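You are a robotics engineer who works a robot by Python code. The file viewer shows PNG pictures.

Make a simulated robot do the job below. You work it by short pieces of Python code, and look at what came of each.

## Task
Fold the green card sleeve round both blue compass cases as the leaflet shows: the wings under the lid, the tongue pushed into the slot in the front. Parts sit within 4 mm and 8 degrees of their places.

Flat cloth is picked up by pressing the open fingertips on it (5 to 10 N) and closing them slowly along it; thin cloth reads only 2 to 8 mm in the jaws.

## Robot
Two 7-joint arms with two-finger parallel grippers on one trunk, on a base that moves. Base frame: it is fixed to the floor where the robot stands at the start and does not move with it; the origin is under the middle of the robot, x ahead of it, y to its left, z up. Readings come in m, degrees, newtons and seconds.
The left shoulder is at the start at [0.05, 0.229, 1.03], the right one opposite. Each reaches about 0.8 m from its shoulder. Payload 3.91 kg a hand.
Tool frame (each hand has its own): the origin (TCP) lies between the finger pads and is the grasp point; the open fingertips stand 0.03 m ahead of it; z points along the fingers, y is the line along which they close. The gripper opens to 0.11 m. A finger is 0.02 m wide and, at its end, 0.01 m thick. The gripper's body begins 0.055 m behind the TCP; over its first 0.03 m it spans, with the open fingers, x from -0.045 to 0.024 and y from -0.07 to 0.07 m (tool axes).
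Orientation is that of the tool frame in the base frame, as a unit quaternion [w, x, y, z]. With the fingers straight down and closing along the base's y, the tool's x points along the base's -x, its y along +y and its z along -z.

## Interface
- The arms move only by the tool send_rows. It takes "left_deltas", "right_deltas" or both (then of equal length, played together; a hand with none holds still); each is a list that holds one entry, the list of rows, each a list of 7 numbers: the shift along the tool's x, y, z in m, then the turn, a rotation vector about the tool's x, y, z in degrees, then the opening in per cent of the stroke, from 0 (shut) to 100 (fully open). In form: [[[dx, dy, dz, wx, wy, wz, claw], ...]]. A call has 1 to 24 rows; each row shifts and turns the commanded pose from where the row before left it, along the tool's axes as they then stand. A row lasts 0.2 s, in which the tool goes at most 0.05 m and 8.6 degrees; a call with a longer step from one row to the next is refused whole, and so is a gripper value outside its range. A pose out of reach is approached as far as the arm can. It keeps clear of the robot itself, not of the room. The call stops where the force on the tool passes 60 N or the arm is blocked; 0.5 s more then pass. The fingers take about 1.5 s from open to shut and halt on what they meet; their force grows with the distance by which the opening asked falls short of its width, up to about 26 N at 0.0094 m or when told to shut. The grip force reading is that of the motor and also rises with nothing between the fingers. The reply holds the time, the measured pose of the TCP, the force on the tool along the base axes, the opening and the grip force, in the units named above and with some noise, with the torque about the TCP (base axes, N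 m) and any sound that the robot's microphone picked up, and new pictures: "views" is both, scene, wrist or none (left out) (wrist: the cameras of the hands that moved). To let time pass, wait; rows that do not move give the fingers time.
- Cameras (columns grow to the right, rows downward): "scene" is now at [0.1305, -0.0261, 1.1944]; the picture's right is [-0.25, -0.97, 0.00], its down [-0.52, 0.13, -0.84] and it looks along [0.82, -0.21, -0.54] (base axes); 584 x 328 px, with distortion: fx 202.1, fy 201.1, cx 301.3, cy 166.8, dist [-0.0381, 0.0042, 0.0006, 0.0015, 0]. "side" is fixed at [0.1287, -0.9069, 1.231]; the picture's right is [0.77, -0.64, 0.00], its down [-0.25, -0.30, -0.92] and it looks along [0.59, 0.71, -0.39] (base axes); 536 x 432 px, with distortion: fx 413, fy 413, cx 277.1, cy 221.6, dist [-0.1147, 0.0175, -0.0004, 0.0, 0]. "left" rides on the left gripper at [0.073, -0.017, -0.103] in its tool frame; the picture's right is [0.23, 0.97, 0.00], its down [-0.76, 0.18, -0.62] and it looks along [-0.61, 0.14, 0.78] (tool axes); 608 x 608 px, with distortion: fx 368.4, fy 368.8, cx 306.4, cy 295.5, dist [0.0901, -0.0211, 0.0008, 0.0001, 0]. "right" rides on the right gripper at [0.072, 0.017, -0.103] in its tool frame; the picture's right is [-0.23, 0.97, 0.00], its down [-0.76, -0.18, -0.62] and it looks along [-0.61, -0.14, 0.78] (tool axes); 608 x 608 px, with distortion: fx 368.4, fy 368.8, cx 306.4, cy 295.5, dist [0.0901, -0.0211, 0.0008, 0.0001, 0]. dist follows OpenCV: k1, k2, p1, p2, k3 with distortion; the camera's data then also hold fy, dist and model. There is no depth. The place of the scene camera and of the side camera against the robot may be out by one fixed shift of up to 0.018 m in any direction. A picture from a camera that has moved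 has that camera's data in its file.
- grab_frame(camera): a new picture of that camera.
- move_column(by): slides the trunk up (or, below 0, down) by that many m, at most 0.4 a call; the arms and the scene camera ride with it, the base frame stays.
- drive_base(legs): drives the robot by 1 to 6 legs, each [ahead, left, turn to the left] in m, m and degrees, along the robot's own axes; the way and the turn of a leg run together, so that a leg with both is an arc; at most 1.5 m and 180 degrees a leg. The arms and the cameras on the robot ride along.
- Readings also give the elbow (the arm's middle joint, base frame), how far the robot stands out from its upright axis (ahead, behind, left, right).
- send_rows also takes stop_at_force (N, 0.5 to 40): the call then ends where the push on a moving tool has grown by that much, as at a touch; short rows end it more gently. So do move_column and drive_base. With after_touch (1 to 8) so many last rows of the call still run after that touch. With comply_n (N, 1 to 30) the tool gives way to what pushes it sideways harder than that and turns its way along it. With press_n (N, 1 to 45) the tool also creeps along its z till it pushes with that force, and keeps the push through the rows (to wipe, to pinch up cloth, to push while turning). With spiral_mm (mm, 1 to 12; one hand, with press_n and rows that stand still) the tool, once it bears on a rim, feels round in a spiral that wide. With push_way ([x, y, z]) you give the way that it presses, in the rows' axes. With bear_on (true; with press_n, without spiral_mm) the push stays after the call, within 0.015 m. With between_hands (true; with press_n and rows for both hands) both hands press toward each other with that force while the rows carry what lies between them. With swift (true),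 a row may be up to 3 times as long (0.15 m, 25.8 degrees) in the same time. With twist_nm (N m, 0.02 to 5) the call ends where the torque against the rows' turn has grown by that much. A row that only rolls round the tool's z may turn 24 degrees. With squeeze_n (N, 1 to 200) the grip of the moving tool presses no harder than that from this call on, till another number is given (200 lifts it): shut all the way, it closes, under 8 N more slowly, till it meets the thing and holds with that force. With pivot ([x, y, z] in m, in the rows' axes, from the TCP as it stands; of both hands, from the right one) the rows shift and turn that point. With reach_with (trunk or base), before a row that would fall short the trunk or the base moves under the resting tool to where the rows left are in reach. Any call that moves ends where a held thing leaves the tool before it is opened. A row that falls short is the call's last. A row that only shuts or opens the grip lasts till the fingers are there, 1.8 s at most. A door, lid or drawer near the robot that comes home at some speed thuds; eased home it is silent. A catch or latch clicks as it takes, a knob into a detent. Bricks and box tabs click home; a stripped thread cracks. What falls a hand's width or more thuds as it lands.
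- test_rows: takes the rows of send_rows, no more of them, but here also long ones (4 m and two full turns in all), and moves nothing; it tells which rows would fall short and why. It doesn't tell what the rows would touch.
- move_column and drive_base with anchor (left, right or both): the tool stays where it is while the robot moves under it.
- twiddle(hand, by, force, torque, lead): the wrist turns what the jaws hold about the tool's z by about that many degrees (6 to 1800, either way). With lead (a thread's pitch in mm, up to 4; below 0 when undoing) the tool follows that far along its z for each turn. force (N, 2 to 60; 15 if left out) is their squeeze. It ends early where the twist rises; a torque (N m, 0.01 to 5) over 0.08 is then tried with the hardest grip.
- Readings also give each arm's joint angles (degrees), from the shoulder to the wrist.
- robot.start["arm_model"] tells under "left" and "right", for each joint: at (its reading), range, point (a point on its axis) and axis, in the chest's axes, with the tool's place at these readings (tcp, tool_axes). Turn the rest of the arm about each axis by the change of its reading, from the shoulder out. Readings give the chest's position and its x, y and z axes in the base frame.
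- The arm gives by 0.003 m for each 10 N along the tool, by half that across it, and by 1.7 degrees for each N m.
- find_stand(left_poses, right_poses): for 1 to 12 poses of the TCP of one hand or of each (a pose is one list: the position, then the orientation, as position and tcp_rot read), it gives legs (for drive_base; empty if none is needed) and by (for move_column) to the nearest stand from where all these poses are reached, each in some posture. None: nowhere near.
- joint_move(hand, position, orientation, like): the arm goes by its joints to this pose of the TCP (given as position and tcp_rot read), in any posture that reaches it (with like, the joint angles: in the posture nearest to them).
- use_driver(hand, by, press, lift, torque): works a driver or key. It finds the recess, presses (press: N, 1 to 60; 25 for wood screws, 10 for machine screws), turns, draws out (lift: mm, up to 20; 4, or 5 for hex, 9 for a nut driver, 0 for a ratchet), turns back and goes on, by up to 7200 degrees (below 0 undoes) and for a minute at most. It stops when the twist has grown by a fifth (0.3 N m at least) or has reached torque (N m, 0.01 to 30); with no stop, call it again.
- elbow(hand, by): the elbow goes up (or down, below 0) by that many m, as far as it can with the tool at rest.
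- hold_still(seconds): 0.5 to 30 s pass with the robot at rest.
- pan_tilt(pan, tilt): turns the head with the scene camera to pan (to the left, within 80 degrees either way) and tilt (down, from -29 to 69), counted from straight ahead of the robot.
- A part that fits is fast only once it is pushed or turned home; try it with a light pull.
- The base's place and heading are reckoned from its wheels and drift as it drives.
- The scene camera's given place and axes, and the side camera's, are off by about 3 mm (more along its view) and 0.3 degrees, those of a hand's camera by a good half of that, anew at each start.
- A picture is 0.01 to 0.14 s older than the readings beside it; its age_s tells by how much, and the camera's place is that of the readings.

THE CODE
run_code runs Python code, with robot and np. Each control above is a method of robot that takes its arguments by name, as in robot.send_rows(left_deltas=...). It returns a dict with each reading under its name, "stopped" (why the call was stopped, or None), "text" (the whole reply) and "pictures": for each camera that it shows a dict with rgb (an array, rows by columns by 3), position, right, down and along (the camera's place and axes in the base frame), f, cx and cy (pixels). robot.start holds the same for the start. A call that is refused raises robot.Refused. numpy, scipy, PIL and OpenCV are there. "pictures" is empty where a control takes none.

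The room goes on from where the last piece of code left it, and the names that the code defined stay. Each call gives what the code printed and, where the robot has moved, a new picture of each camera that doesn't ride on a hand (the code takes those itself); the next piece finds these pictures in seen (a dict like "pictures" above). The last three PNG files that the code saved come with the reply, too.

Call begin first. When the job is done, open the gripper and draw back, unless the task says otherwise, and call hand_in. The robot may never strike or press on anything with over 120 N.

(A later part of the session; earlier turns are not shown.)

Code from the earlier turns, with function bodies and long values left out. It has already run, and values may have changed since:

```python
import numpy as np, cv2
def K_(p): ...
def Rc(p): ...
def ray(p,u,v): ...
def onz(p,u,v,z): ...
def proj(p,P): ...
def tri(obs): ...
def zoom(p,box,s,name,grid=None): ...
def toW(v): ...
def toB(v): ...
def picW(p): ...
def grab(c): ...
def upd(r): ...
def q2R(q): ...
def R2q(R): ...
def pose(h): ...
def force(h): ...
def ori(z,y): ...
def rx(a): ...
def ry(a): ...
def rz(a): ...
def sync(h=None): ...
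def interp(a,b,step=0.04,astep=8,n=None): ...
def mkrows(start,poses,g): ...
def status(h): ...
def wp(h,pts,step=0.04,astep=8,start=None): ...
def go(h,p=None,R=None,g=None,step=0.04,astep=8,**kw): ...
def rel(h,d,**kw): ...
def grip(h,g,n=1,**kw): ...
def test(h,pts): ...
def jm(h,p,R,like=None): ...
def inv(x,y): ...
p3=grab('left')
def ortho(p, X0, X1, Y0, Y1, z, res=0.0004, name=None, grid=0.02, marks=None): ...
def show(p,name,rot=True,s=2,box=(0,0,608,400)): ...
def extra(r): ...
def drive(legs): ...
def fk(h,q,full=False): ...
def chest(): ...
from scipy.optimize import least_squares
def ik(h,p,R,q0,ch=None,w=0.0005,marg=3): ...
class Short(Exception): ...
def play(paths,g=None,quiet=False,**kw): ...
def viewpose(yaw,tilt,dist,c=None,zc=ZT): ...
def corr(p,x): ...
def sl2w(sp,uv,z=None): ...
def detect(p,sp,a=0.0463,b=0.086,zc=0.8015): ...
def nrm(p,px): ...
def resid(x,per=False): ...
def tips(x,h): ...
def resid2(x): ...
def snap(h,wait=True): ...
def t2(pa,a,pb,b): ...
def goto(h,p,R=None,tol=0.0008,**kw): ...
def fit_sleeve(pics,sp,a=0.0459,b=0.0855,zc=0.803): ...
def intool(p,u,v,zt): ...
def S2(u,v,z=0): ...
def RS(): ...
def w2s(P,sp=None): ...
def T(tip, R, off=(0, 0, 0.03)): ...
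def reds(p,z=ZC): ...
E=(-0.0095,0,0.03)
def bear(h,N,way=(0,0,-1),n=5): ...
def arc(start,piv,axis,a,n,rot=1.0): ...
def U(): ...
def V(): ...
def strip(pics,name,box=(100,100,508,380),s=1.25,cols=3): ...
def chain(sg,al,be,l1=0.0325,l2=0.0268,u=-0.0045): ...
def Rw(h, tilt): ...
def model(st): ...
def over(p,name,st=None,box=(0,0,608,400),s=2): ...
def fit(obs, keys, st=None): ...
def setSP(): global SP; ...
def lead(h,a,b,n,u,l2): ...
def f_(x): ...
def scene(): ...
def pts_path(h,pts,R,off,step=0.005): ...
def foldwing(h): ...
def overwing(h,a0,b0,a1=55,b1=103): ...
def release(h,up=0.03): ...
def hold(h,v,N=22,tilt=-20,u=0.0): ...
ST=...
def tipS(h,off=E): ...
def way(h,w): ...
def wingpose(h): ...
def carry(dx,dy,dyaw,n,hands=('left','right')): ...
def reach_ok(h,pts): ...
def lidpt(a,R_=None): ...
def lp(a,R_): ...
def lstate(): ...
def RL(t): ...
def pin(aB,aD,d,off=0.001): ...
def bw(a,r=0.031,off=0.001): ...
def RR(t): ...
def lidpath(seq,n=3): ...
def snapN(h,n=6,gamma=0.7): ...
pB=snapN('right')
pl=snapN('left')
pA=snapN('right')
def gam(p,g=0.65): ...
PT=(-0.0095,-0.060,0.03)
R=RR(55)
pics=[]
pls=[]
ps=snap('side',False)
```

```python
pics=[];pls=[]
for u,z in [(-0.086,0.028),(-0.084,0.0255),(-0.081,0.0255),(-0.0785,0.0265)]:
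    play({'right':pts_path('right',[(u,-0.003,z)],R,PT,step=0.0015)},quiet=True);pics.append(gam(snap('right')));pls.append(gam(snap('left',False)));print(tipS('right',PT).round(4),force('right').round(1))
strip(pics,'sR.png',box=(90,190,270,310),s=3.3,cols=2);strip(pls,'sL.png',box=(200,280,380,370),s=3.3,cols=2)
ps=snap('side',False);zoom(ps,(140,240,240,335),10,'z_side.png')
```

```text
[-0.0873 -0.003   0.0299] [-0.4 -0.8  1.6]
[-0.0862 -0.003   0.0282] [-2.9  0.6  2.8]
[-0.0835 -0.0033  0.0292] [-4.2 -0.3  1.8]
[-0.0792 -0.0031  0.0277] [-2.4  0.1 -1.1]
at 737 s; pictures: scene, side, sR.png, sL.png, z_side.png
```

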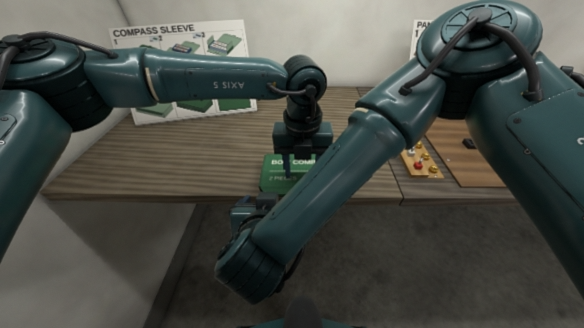

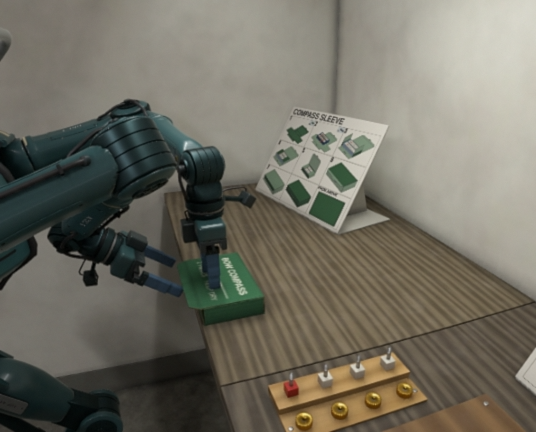

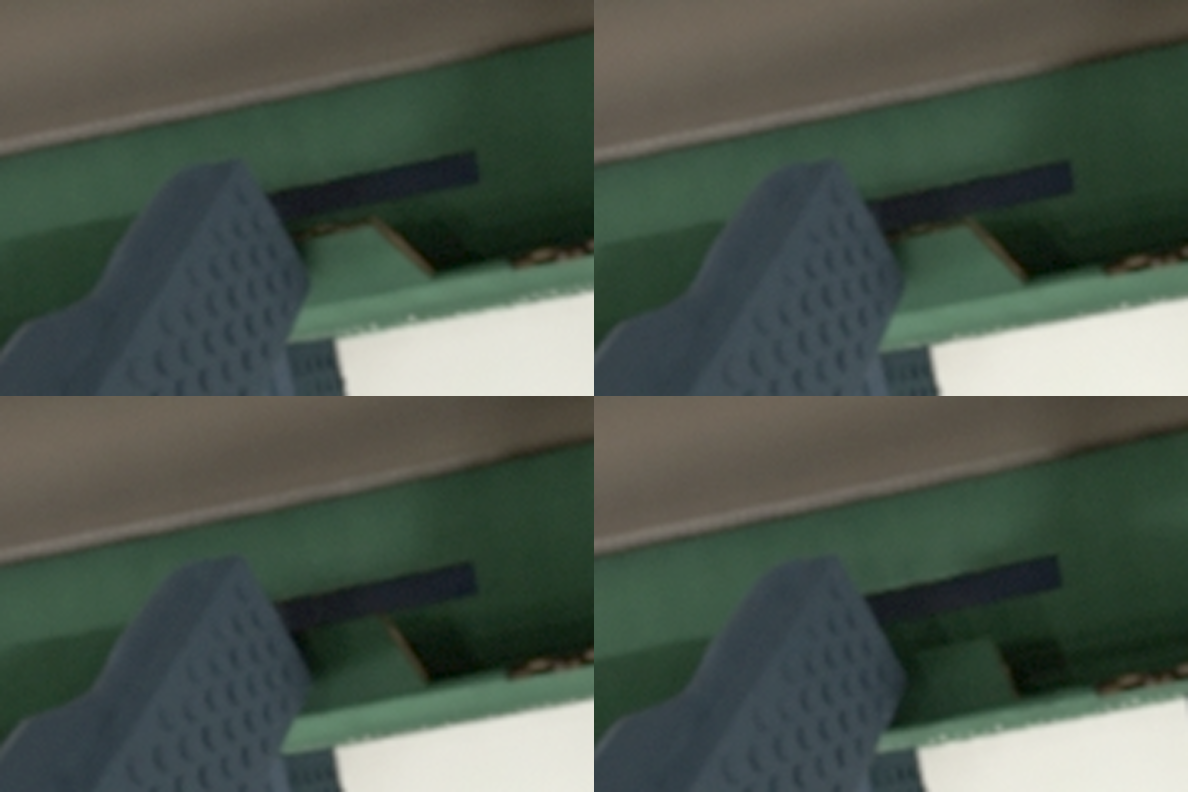

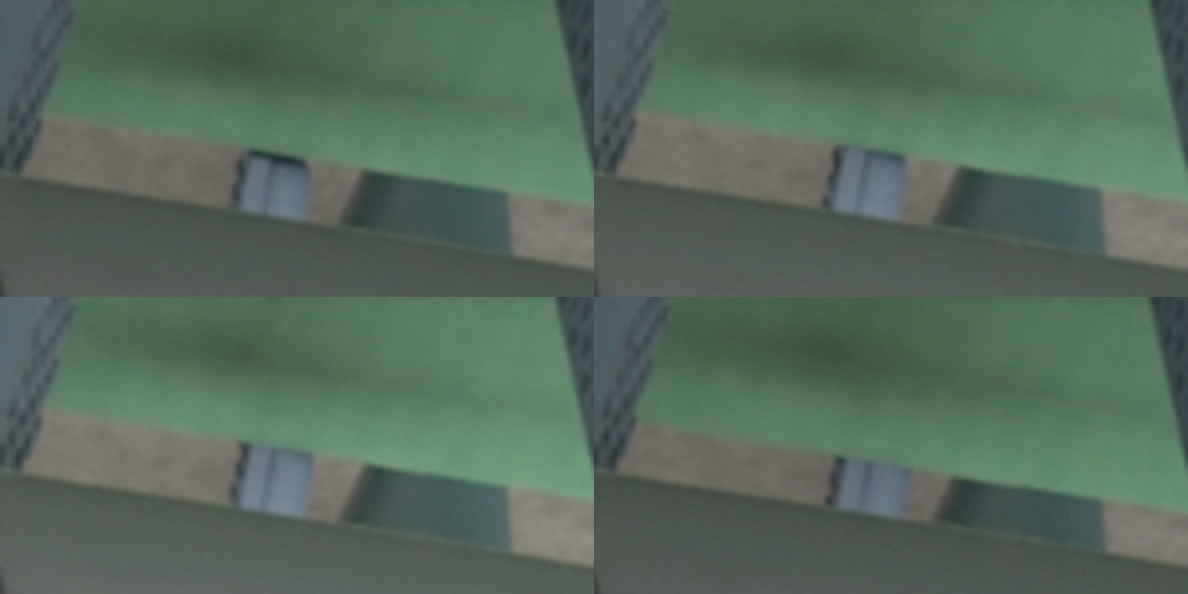

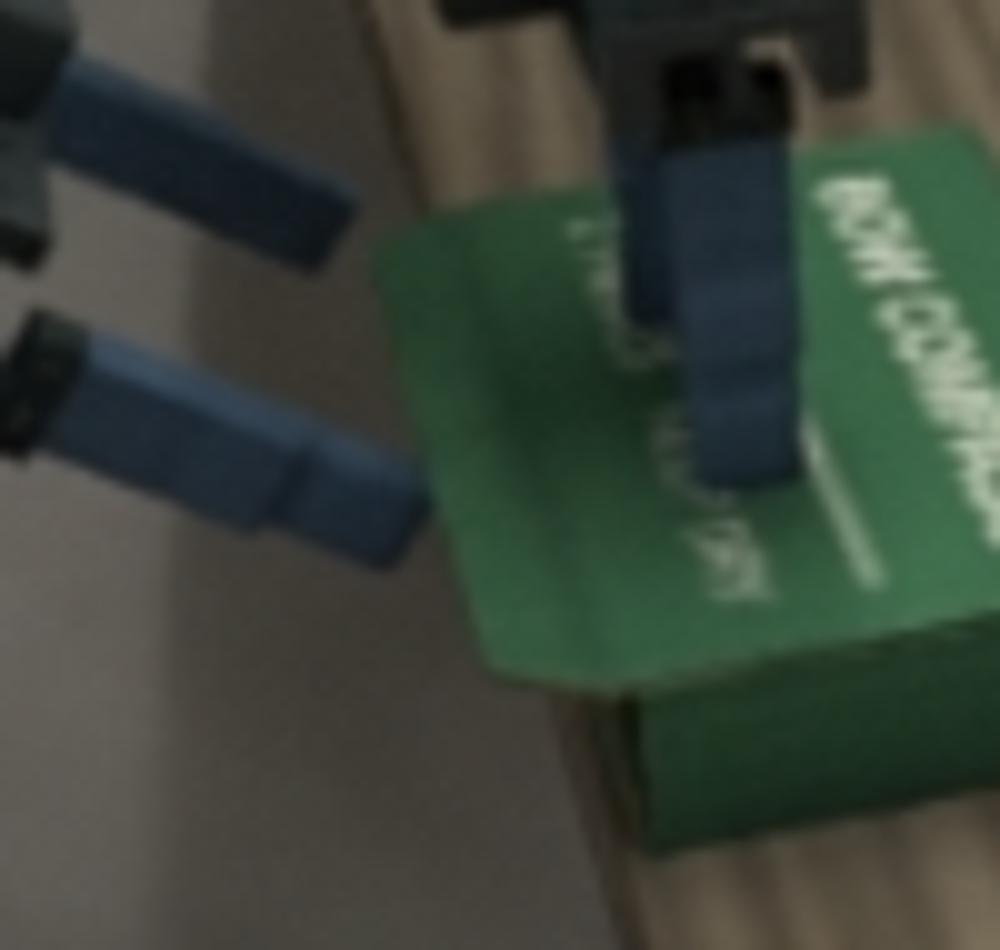

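```python
def tdir(p,root,tip,z=0.0355,v=0.0155,dv=0.0033):
    # direction of the tongue from its left (v>0) or right edge in the picture
    o,d=ray(p,*root);P=o+d*((S2(-0.0815,0,0)[0]-o[0])/d[0]);out=[]
    for a in np.arange(-10,170,1.):
        Q=P+np.array([-0.011*np.cos(np.radians(a)),-dv,-0.011*np.sin(np.radians(a))])
        out.append((np.linalg.norm(proj(p,Q)[0]-np.array(tip)),a))
    e,a=min(out);return a,round(e,2),w2s(P).round(4)
f=lambda x,y:(90+x/3.3-.5,190+y/3.3-.5)
print(tdir(pics[0],f(433,275),f(376,221)),tdir(pics[2],f(428,290),f(388,224)),tdir(pics[3],f(422,300),f(406,245)))
play({'right':pts_path('right',[(-0.092,-0.003,0.0265)],R,PT,step=0.003)},quiet=True);p1=gam(snapN('right',3,1),0.55)
zoom(p1,(130,200,290,310),7,'z1.png');print(tipS('right',PT))
```

```text
(np.float64(44.0), np.float64(0.59), array([-0.0815,  0.0161,  0.0325])) (np.float64(96.0), np.float64(3.38), array([-0.0815,  0.0146,  0.0322])) (np.float64(133.0), np.float64(0.5), array([-0.0815,  0.0162,  0.0348]))
spread mm [0. 0. 0.] deg [0. 0. 0.]
[-0.0915 -0.0026  0.028 ]
at 739 s; pictures: scene, side, z1.png
```

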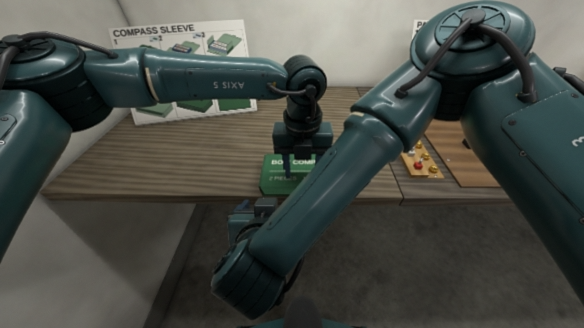

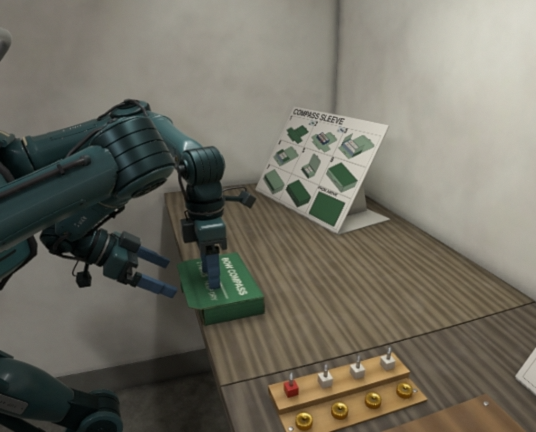

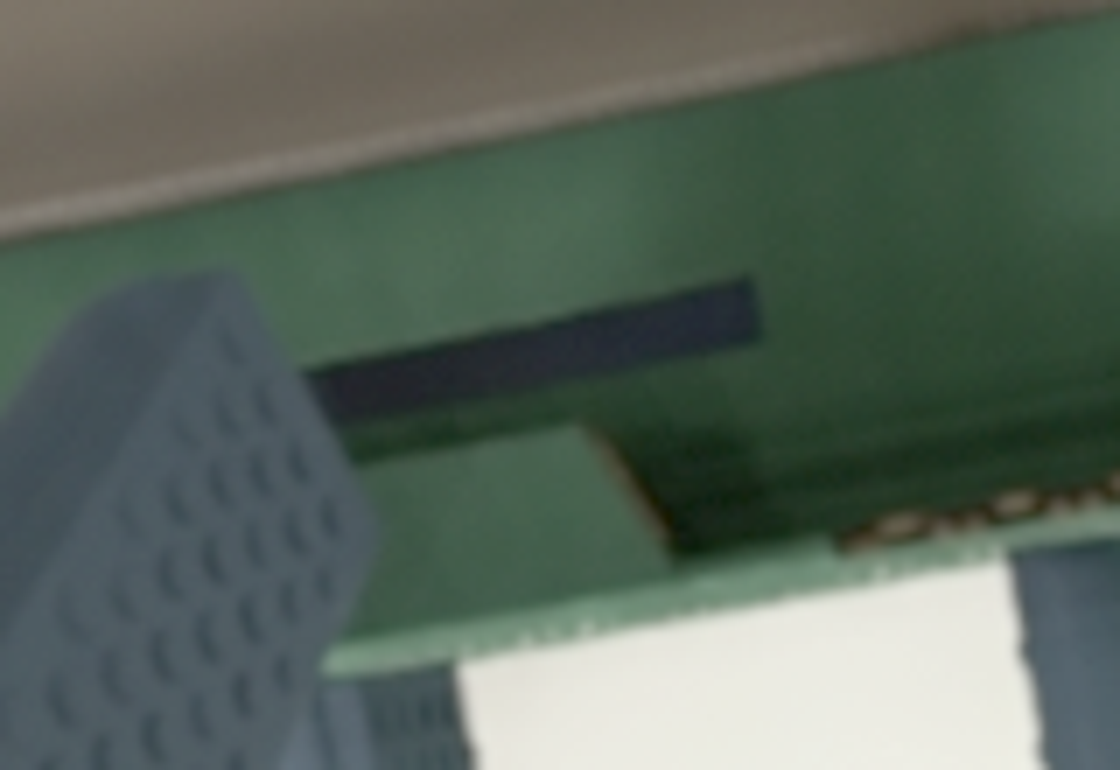

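```python
g7=lambda x,y:(130+x/7-.5,200+y/7-.5)
print(tdir(p1,g7(672,560),g7(578,428)))
print(reach_ok('right',[(T(S2(-0.105,-0.09,0.028),R,E),R),(T(S2(-0.105,-0.03,-0.05),R,E),R)]))
go('right',T(S2(-0.105,0.057,0.028),R,E),R,step=0.01,quiet=True)
go('right',T(S2(-0.105,-0.10,0.028),R,E),R,step=0.02);p2=gam(snapN('right',3,1),0.55)
go('right',T(S2(-0.105,-0.02,-0.05),R,E),R,step=0.02);p3=gam(snapN('right',3,1),0.55)
ST['aT']=75
def around(p,P,w=160,h=110):
    c=proj(p,P)[0];return (int(c[0]-w/2),int(c[1]-h/2),int(c[0]+w/2),int(c[1]+h/2))
b2=around(p2,S2(-0.08,0,0.03));b3=around(p3,S2(-0.08,0,0.03));print(b2,b3)
over(p2,'z2.png',ST,b2,7);over(p3,'z3.png',ST,b3,7)
```

```text
(np.float64(62.0), np.float64(2.28), array([-0.0815,  0.0166,  0.0358]))
right hand would fall short: row 1 (row 1: joint 4 at its end (1 is at the shoulder); short by 0.022 m and 0.0 degrees; another posture of the arm reaches the last pose; with reach_with the robot looks for a place from which the rows are in reach)
False
   >> right hand out of reach, approached as far as the arm can: row 7 (row 7: joint 4 at its end (1 is at the shoulder); short by 0.016 m and 0.0 degrees)
right p [ 0.4482 -0.1952  0.8386] z [ 0.817  0.002 -0.576] y [-0.003  1.    -0.002] F [ 0.6 -0.2 -0.3] w 0.1094 gf 0.0 err mm [0. 0. 0.] deg 0.0
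Traceback (most recent call last):
  File "code109", line 6, in <module>
    go('right',T(S2(-0.105,-0.10,0.028),R,E),R,step=0.02);p2=gam(snapN('right',3,1),0.55)
    ~~^^^^^^^^^^^^^^^^^^^^^^^^^^^^^^^^^^^^^^^^^^^^^^^^^^^
  File "code7", line 78, in go
    return play({h:wp(h,[(p,R)],step,astep)},g={h:g} if g is not None else None,**kw)
  File "code18", line 20, in play
    raise Short(r['stopped'] or 'short')
Short: short
at 742 s; pictures: scene, side
```

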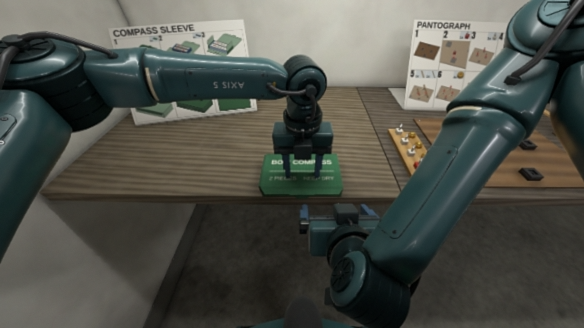

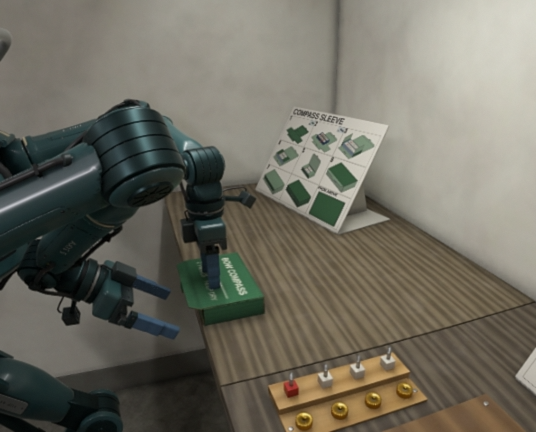

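```python
def around(p,P,w=160,h=110):
    c=proj(p,P)[0];return (int(c[0]-w/2),int(c[1]-h/2),int(c[0]+w/2),int(c[1]+h/2))
ST['aT']=75
go('right',T(S2(-0.105,-0.03,0.028),R,E),R,step=0.02);p2=gam(snapN('right',3,1),0.55)
if reach_ok('right',[(T(S2(-0.105,0.0,-0.035),R,E),R)]):
    go('right',T(S2(-0.105,0.0,-0.035),R,E),R,step=0.02)
p3=gam(snapN('right',3,1),0.55)
b2=around(p2,S2(-0.08,0,0.03));b3=around(p3,S2(-0.08,0,0.03));print(b2,b3)
over(p2,'z2.png',ST,b2,7);over(p3,'z3.png',ST,b3,7)
```

```text
right p [ 0.4455 -0.1586  0.8376] z [ 0.819 -0.003 -0.574] y [ 0.     1.    -0.004] F [-0.6  0.5  0. ] w 0.1094 gf 0.1 err mm [-1.   0.7  0.6] deg 0.3
spread mm [0. 0. 0.] deg [0. 0. 0.]
every row is in reach
right p [ 0.4456 -0.1284  0.7741] z [ 0.82  -0.    -0.572] y [-0.001  1.    -0.002] F [ 0.1  0.1 -0.3] w 0.1094 gf 0.0 err mm [-0.9  1.   0.1] deg 0.2
spread mm [0. 0. 0.] deg [0. 0. 0.]
(299, 189, 459, 299) (258, 324, 418, 434)
at 744 s; pictures: scene, side, z2.png, z3.png
```

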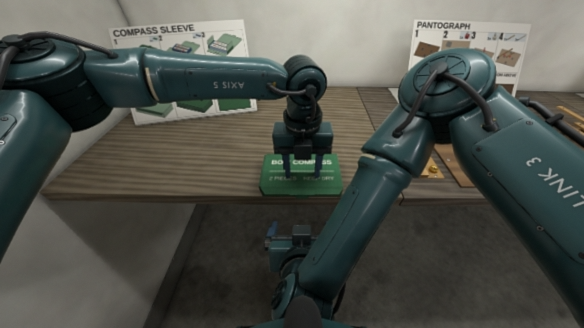

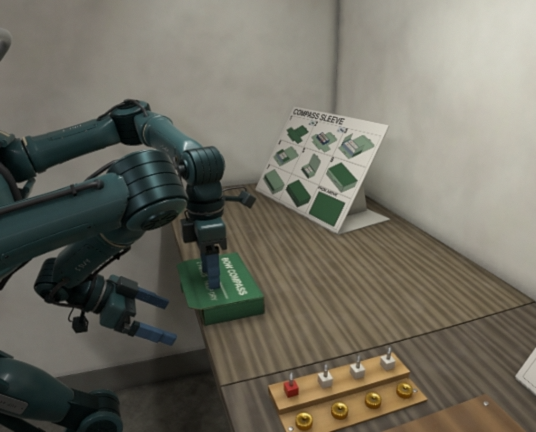

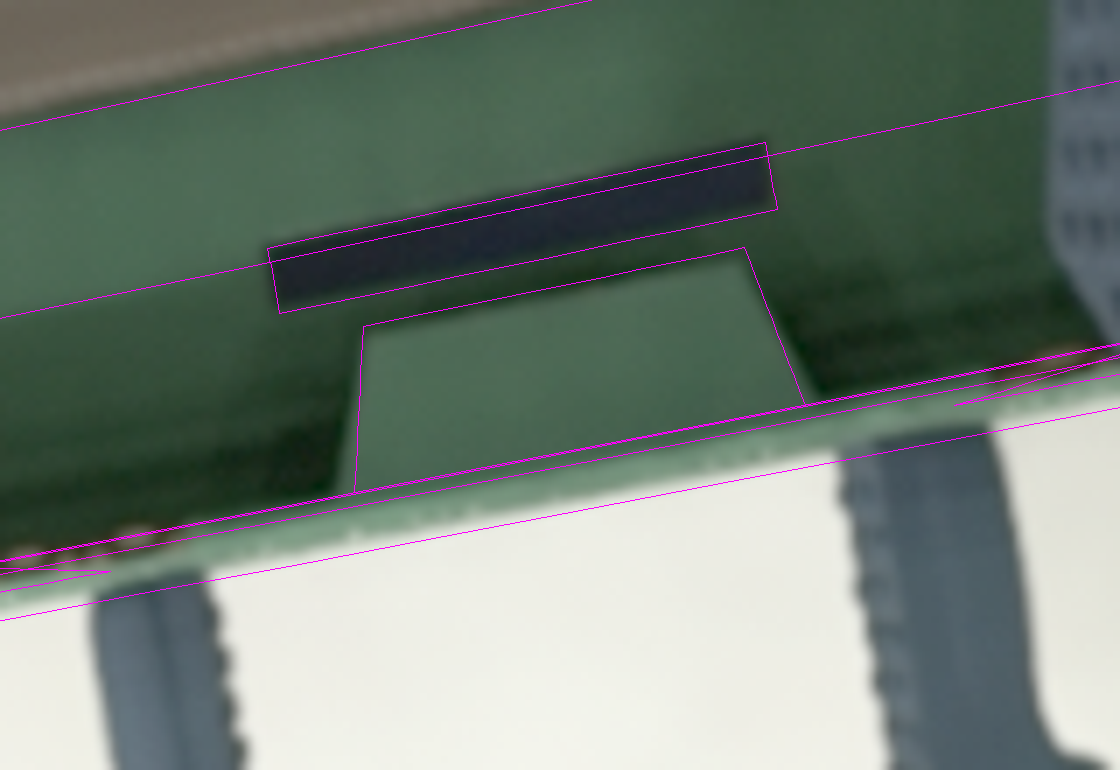

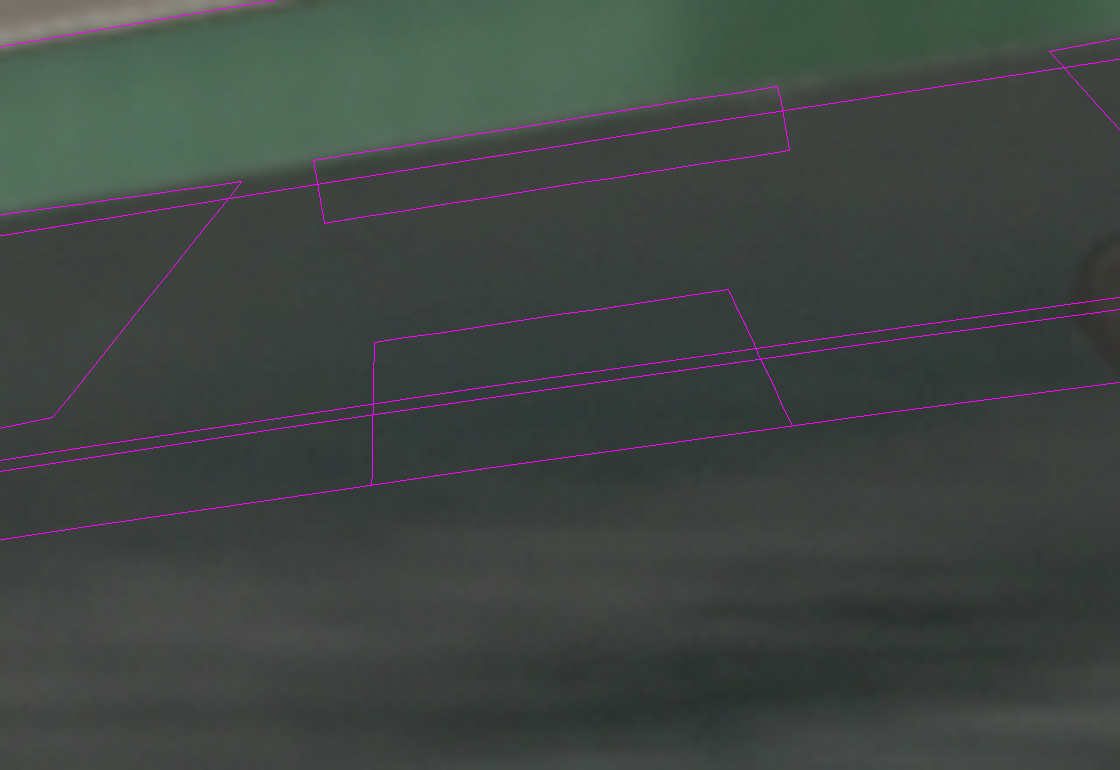

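```python
def edgevec(obs,u0=-0.0822):
    Ps=[]
    for p,root,tip in obs:
        o,d=ray(p,*root);Ps.append(o+d*((S2(u0,0,0)[0]-o[0])/d[0]))
    f=lambda x:np.concatenate([proj(p,P+x)[0]-np.array(tip) for (p,root,tip),P in zip(obs,Ps)])
    r=least_squares(f,[0,-0.004,-0.01],x_scale=0.001);x=r.x
    print('vec mm',(x*1000).round(1),'len',round(np.hypot(x[0],x[2])*1000,1),'ang',round(np.degrees(np.arctan2(-x[2],-x[0])),1),'res',f(x).round(1),'roots',w2s(np.array(Ps)).round(4).tolist())
bx=lambda b,s:(lambda x,y:(b[0]+x/s-.5,b[1]+y/s-.5))
h2=bx(b2,7)
edgevec([(p1,g7(672,562),g7(578,428)),(p2,h2(822,400),h2(742,258))])
go('right',T(S2(-0.105,0.0,0.028),R,E),R,step=0.02,quiet=True)
go('right',T(S2(-0.105,0.0,0.10),R,E),R,step=0.02);p3=gam(snapN('right',3,1),0.55)
b3=around(p3,S2(-0.08,0,0.03));print(b3);over(p3,'z3.png',ST,b3,7)
```

```text
vec mm [-1.8 -3.7 -9.7] len 9.9 ang 79.5 res [-0.1 -0.5  0.1  0.5] roots [[-0.0822, 0.0168, 0.0359], [-0.0822, 0.0158, 0.0341]]
right p [ 0.446  -0.1282  0.9089] z [ 0.817  0.002 -0.576] y [-0.003  1.    -0.002] F [ 0.7  0.7 -0.3] w 0.1094 gf 0.1 err mm [-0.5  1.1 -0.1] deg 0.2
spread mm [0. 0. 0.] deg [0. 0. 0.]
(209, 51, 369, 161)
at 748 s; pictures: scene, side, z3.png
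```

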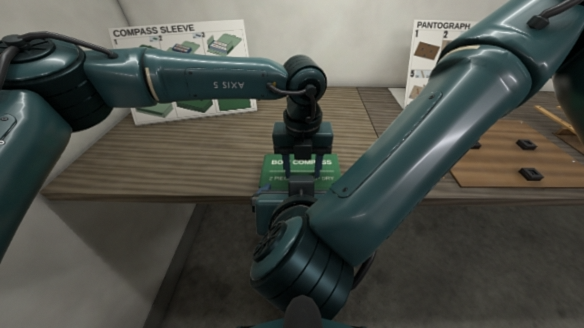

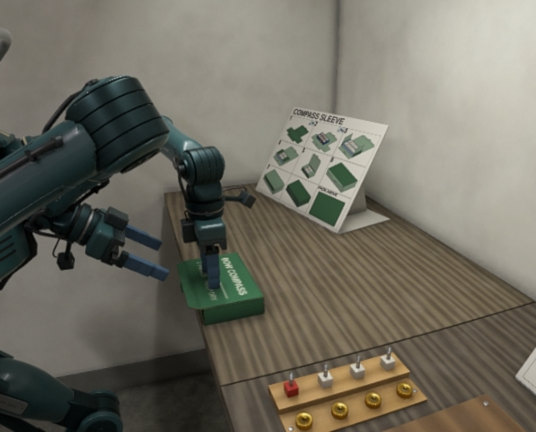

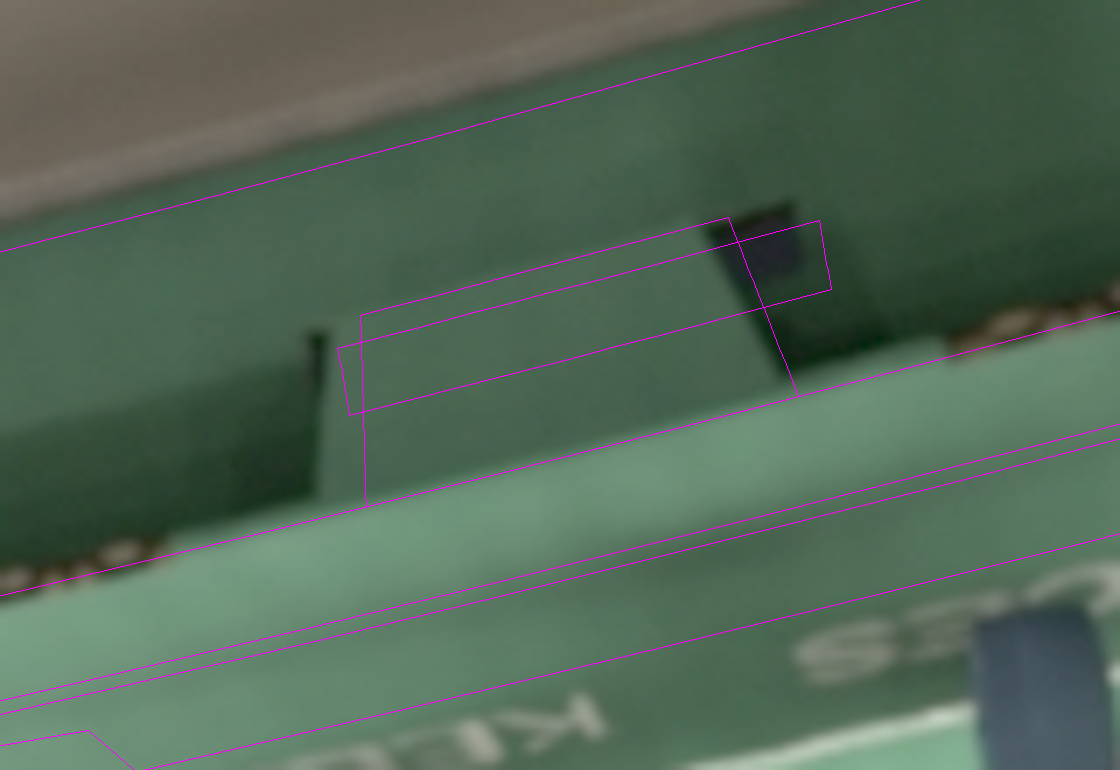

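```python
def tdir(p,root,tip,L=0.0099,dv=0.0037):
    o,d=ray(p,*root);P=o+d*((S2(-0.0822,0,0)[0]-o[0])/d[0]);out=[]
    for a in np.arange(-10,170,1.):
        Q=P+np.array([-L*np.cos(np.radians(a)),-dv,-L*np.sin(np.radians(a))])
        out.append((np.linalg.norm(proj(p,Q)[0]-np.array(tip)),a))
    e,a=min(out);return a,round(e,2),w2s(P).round(4)
f=lambda x,y:(90+x/3.3-.5,190+y/3.3-.5)
print(tdir(pics[2],f(428,290),f(388,224)),tdir(pics[3],f(422,300),f(406,245)),tdir(p1,g7(672,562),g7(578,428)))
go('right',T(S2(-0.10,-0.003,0.06),R,PT),R,step=0.02,quiet=True)
goto('right',T(S2(-0.094,-0.003,0.0275),R,PT),R,step=0.01);print(tipS('right',PT))
pics=[]
for u,z in [(-0.0795,0.0270),(-0.077,0.0275)]:
    play({'right':pts_path('right',[(u,-0.003,z)],R,PT,step=0.0015)},quiet=True);pics.append(gam(snapN('right',3,1),0.45));print(tipS('right',PT).round(4),force('right').round(1))
strip(pics,'sR.png',box=(160,230,260,310),s=6,cols=2)
```

```text
(np.float64(94.0), np.float64(0.81), array([-0.0822,  0.0149,  0.0322])) (np.float64(130.0), np.float64(1.49), array([-0.0822,  0.0165,  0.0349])) (np.float64(78.0), np.float64(0.48), array([-0.0822,  0.0168,  0.0359]))
right p [ 0.4562 -0.0724  0.8369] z [ 0.823  0.006 -0.568] y [-0.003  1.     0.007] F [-0.6  0.7  0. ] w 0.1094 gf 0.1 err mm [-1.1 -0.1  0.4] deg 0.6
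[-0.0951 -0.0031  0.0277]
spread mm [0. 0. 0.] deg [0. 0. 0.]
[-0.0798 -0.0027  0.0277] [-0.8 -0.2 -1.2]
spread mm [0. 0. 0.] deg [0. 0. 0.]
[-0.0776 -0.0024  0.0278] [-2.   0.5 -1.8]
at 756 s; pictures: scene, side, sR.png
```

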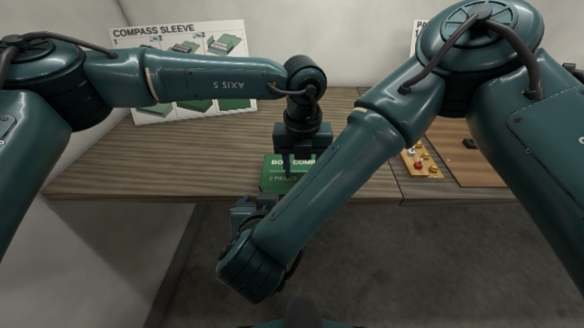

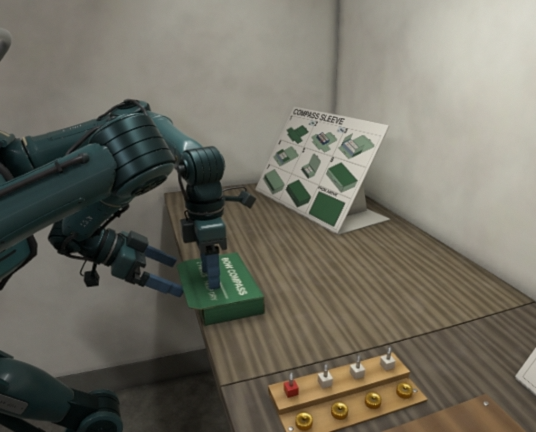

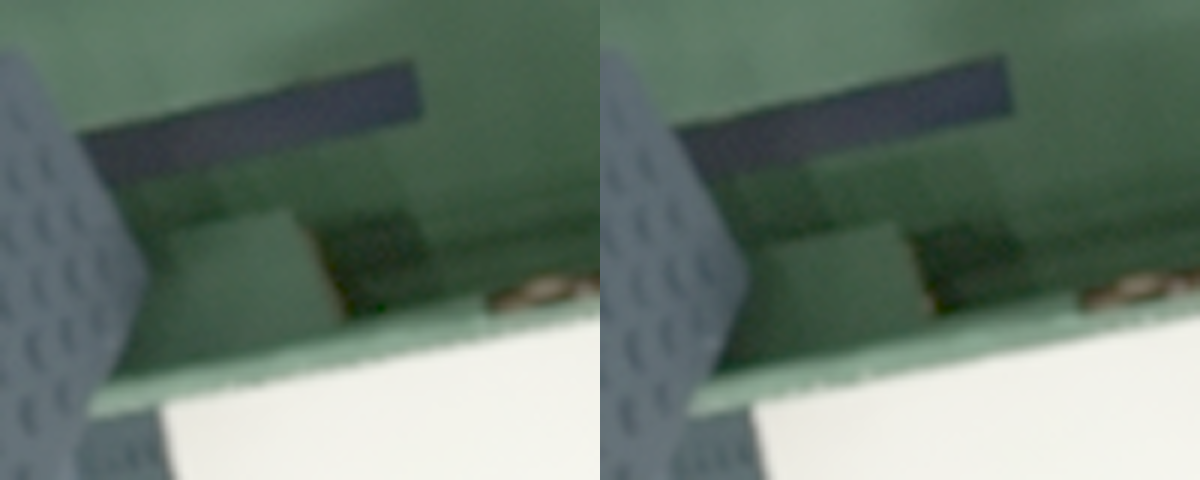

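```python
f6=lambda x,y:(160+x/6-.5,230+y/6-.5)
print(tdir(pics[0],f6(340,323),f6(290,209)),tdir(pics[1],f6(330,318),f6(295,221)))
play({'right':pts_path('right',[(-0.0755,-0.003,0.0285)],R,PT,step=0.0015)},quiet=True);pa=gam(snapN('right',3,1),0.45);print(tipS('right',PT).round(4),force('right').round(1))
play({'right':pts_path('right',[(-0.080,-0.003,0.0275),(-0.092,-0.003,0.0265)],R,PT,step=0.003)},quiet=True);pb=gam(snapN('right',3,1),0.45)
strip([pa,pb],'sR.png',box=(160,230,260,310),s=6,cols=2)
```

```text
(np.float64(116.0), np.float64(0.35), array([-0.0822,  0.0147,  0.035 ])) (np.float64(130.0), np.float64(0.4), array([-0.0822,  0.0156,  0.0341]))
spread mm [0. 0. 0.] deg [0. 0. 0.]
[-0.0759 -0.0024  0.0292] [-1.8 -0.8 -3.2]
spread mm [0. 0. 0.] deg [0. 0. 0.]
at 759 s; pictures: scene, side, sR.png
```

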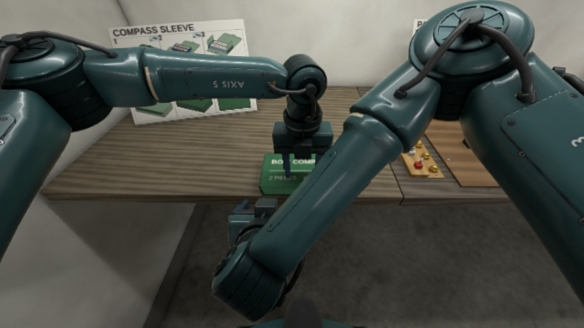

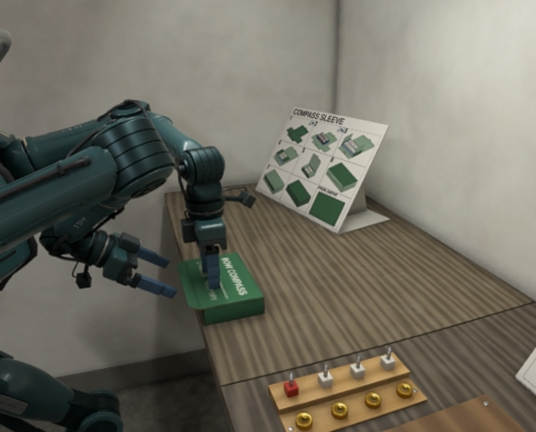

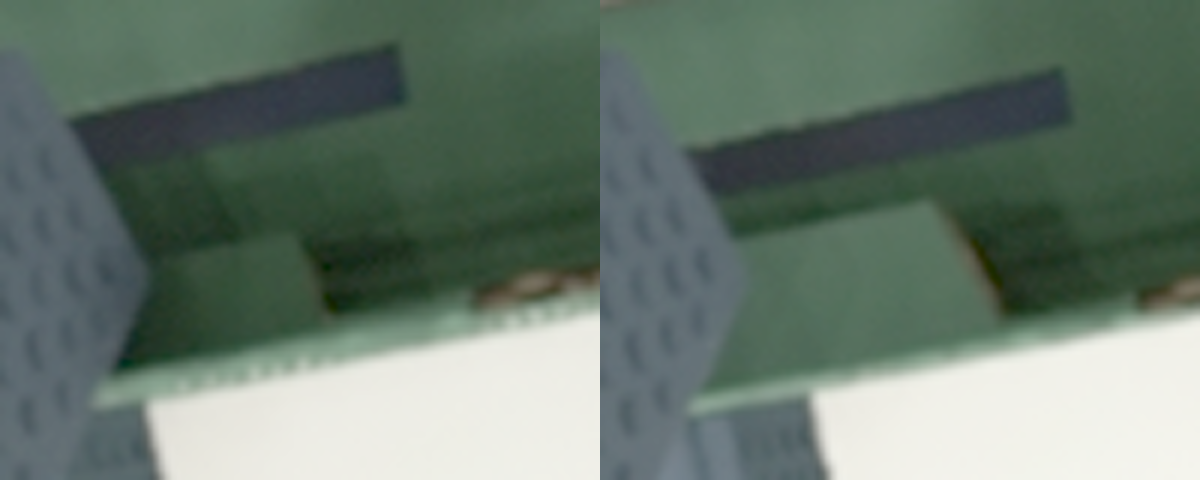

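```python
print(tdir(pa,f6(327,316),f6(296,234)),tdir(pb,f6(400,320),f6(333,201)))
go('right',T(S2(-0.105,0.0,0.03),R,E),R,g=45,step=0.015);p2=gam(snapN('right',3,1),0.5)
ST['aT']=97;b2=around(p2,S2(-0.08,0,0.03));print(b2);over(p2,'z2.png',ST,b2,7)
go('right',T(S2(-0.105,0.0,0.09),R,E),R,step=0.015);p3=gam(snapN('right',3,1),0.5)
b3=around(p3,S2(-0.08,0,0.03));print(b3);over(p3,'z3.png',ST,b3,7)
```

```text
(np.float64(138.0), np.float64(0.41), array([-0.0822,  0.0164,  0.0351])) (np.float64(97.0), np.float64(0.25), array([-0.0822,  0.0178,  0.0359]))
right p [ 0.4458 -0.1297  0.841 ] z [ 0.82   0.009 -0.572] y [-0.008  1.     0.003] F [ 0.7 -0.2  0.4] w 0.0816 gf 0.1 err mm [-0.7 -0.4  2. ] deg 0.4
spread mm [0.17 0.03 0.05] deg [0.   0.01 0.01]
(234, 195, 394, 305)
right p [ 0.4463 -0.1289  0.8986] z [ 0.823  0.009 -0.568] y [-0.008  1.     0.004] F [-0.6 -0.5 -0.4] w 0.0497 gf 0.0 err mm [-0.1  0.5 -0.4] deg 0.6
spread mm [0. 0. 0.] deg [0. 0. 0.]
(209, 63, 369, 173)
at 763 s; pictures: scene, side, z2.png, z3.png
```

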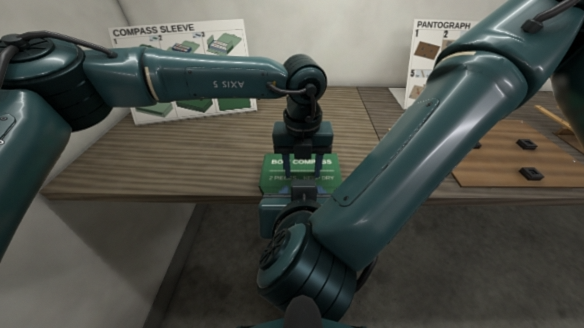

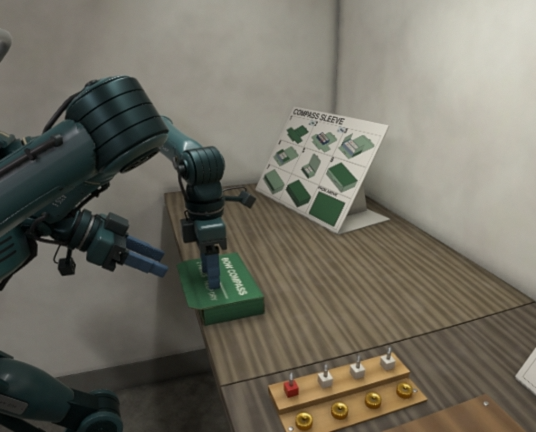

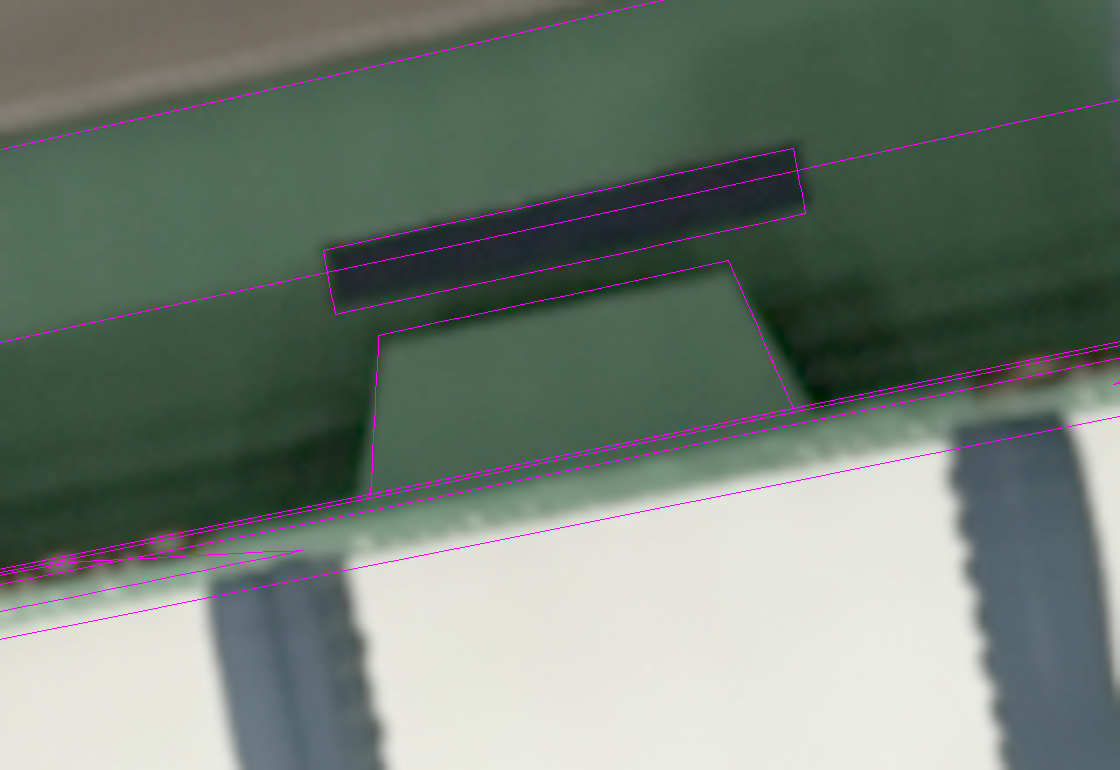

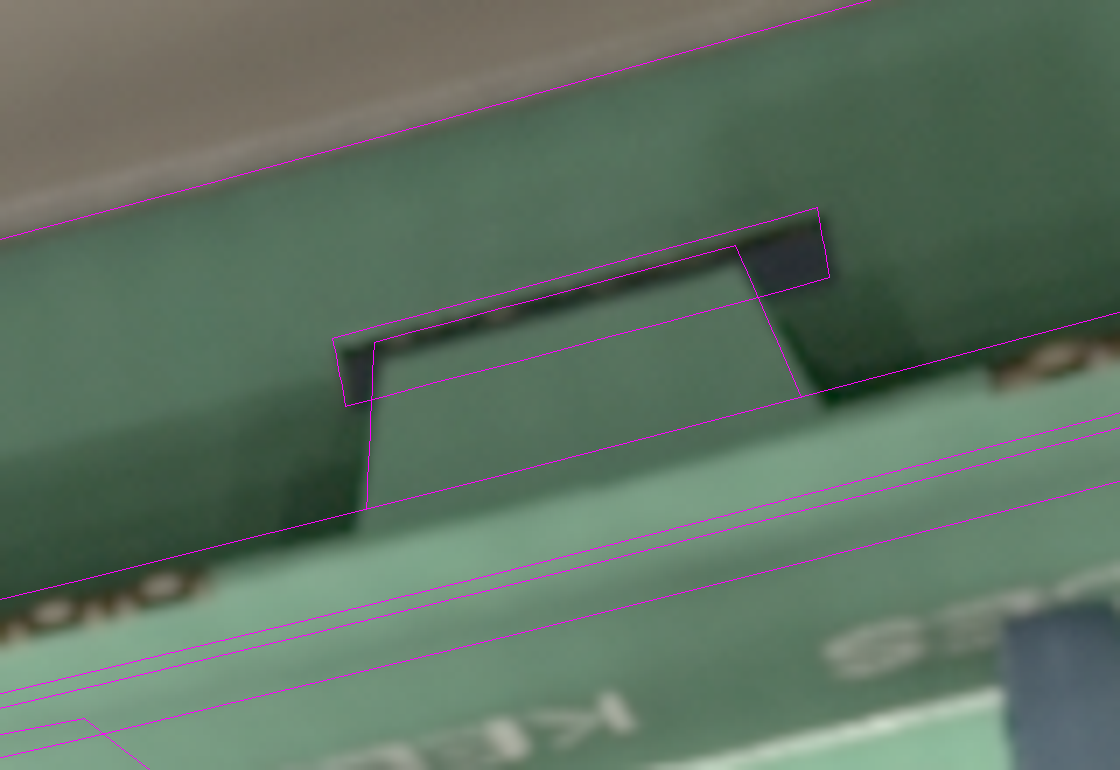

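```python
ST['aT']=99
P0=np.array([-0.0627,0.0357]);nn=np.array([np.sin(np.radians(55)),-np.cos(np.radians(55))]);tt=np.array([-nn[1],nn[0]])
def lipE(a,rho=0.015):
    r=np.radians(a)
    if a<=55:
        x=P0+nn*(-0.0188*np.cos(r+np.radians(35))-0.0008)+tt*(-0.0188*np.sin(r+np.radians(35))+0.010-(0.010-(0.0188-rho))*max(a,0)/55)
    else: x=P0+rho*np.array([-np.cos(r),-np.sin(r)])+0.0008*np.array([-np.sin(r),np.cos(r)])
    return (x[0],0.0,x[1])
print(np.round([lipE(a) for a in(-10,0,20,40,55,70,90)],4))
u,_,z=lipE(0)
goto('right',T(S2(u-0.001,0,z+0.008),R,E),R,step=0.01);print(tipS('right',E))
pics=[]
for seq in([0,10,20,30],[38,45,50]):
    play({'right':pts_path('right',[lipE(a) for a in seq],R,E,step=0.002)},quiet=True);pics.append(gam(snapN('right',2,1),0.5));print(tipS('right',E).round(4),np.round(lipE(seq[-1]),4),force('right').round(1),force('left').round(1))
strip(pics,'sR.png',box=(235,200,385,300),s=4,cols=2)
ps=snap('side',False);zoom(ps,(140,240,240,335),10,'z_side.png')
```

```text
[[-0.0761  0.      0.0476]
 [-0.0764  0.      0.0444]
 [-0.0766  0.      0.0361]
 [-0.0746  0.      0.0286]
 [-0.072   0.      0.0239]
 [-0.0686  0.      0.0219]
 [-0.0635  0.      0.0207]]
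right p [ 0.474  -0.1292  0.8617] z [ 0.818  0.003 -0.575] y [0.    1.    0.005] F [-0.4 -0.4  0.1] w 0.0497 gf 0.1 err mm [-0.1  0.1  0.3] deg 0.3
[-0.0775  0.      0.0526]
spread mm [0. 0. 0.] deg [0. 0. 0.]
[-0.0763  0.0001  0.0347] [-0.0758  0.      0.0322] [-2.1 -1.1  5.7] [ 1.3 -0.7 10.8]
spread mm [0. 0. 0.] deg [0. 0. 0.]
[-0.0748 -0.0006  0.0284] [-0.0729  0.      0.0253] [-3.8  0.7  5.3] [ 1.4  0.1 11.2]
at 770 s; pictures: scene, side, sR.png, z_side.png
```

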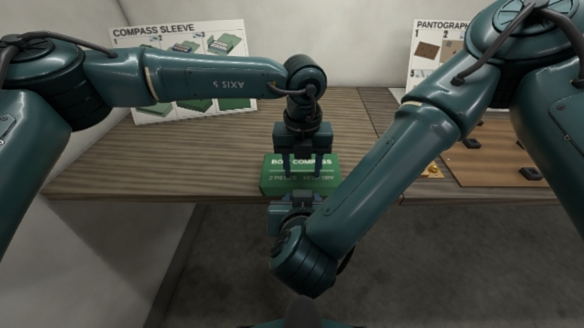

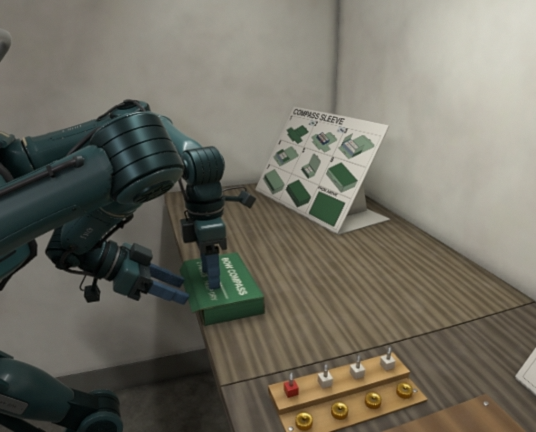

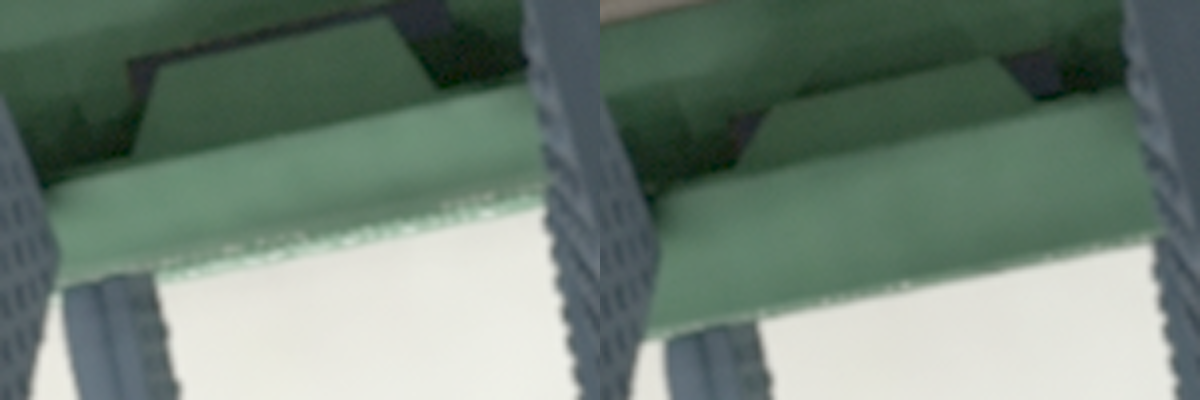

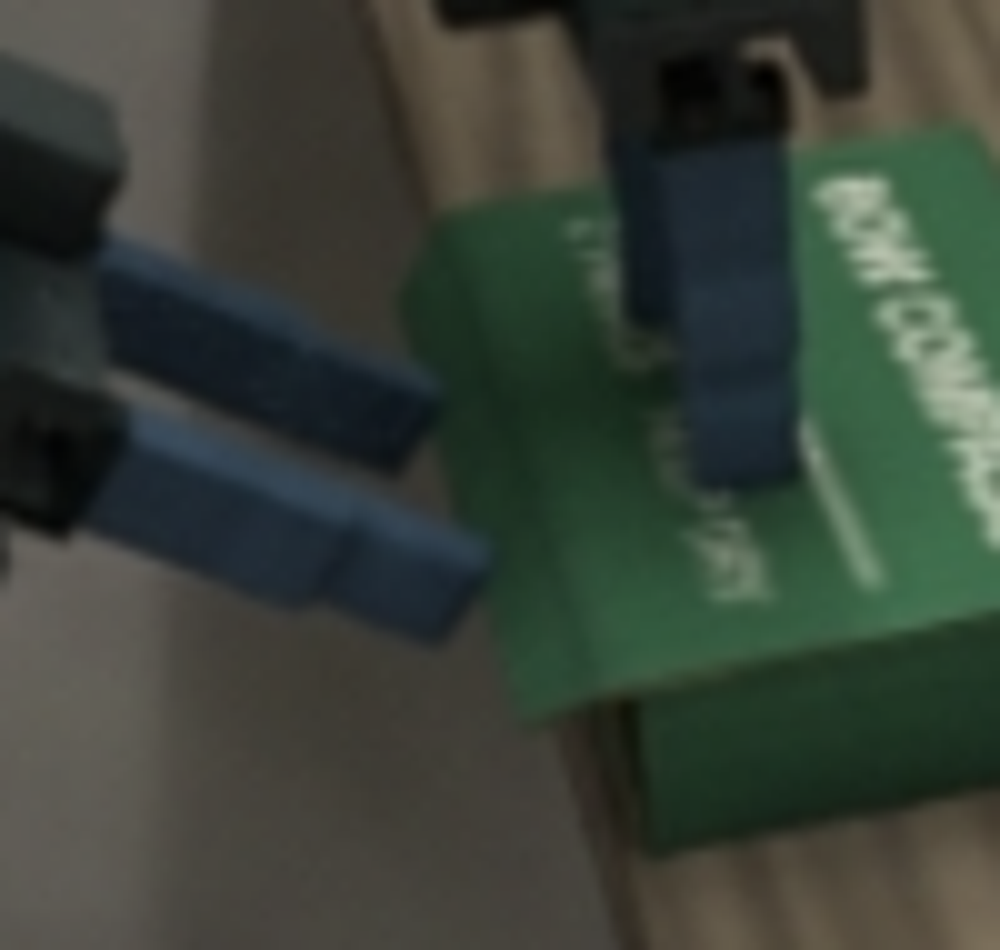

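```python
play({'right':pts_path('right',[lipE(a) for a in (55,60)],R,E,step=0.0015)},quiet=True);p=gam(snapN('right',3,1),0.42);print(tipS('right',E).round(4),force('right').round(1),force('left').round(1))
zoom(p,(250,200,370,290),10,'z1.png')
ps=snap('side',False);zoom(ps,(150,260,220,330),12,'z_side.png')
```

```text
spread mm [0. 0. 0.] deg [0. 0. 0.]
[-0.0721  0.0006  0.0256] [-2.8  1.   5.3] [ 2.2 -0.7 10.6]
at 772 s; pictures: scene, side, z1.png, z_side.png
```

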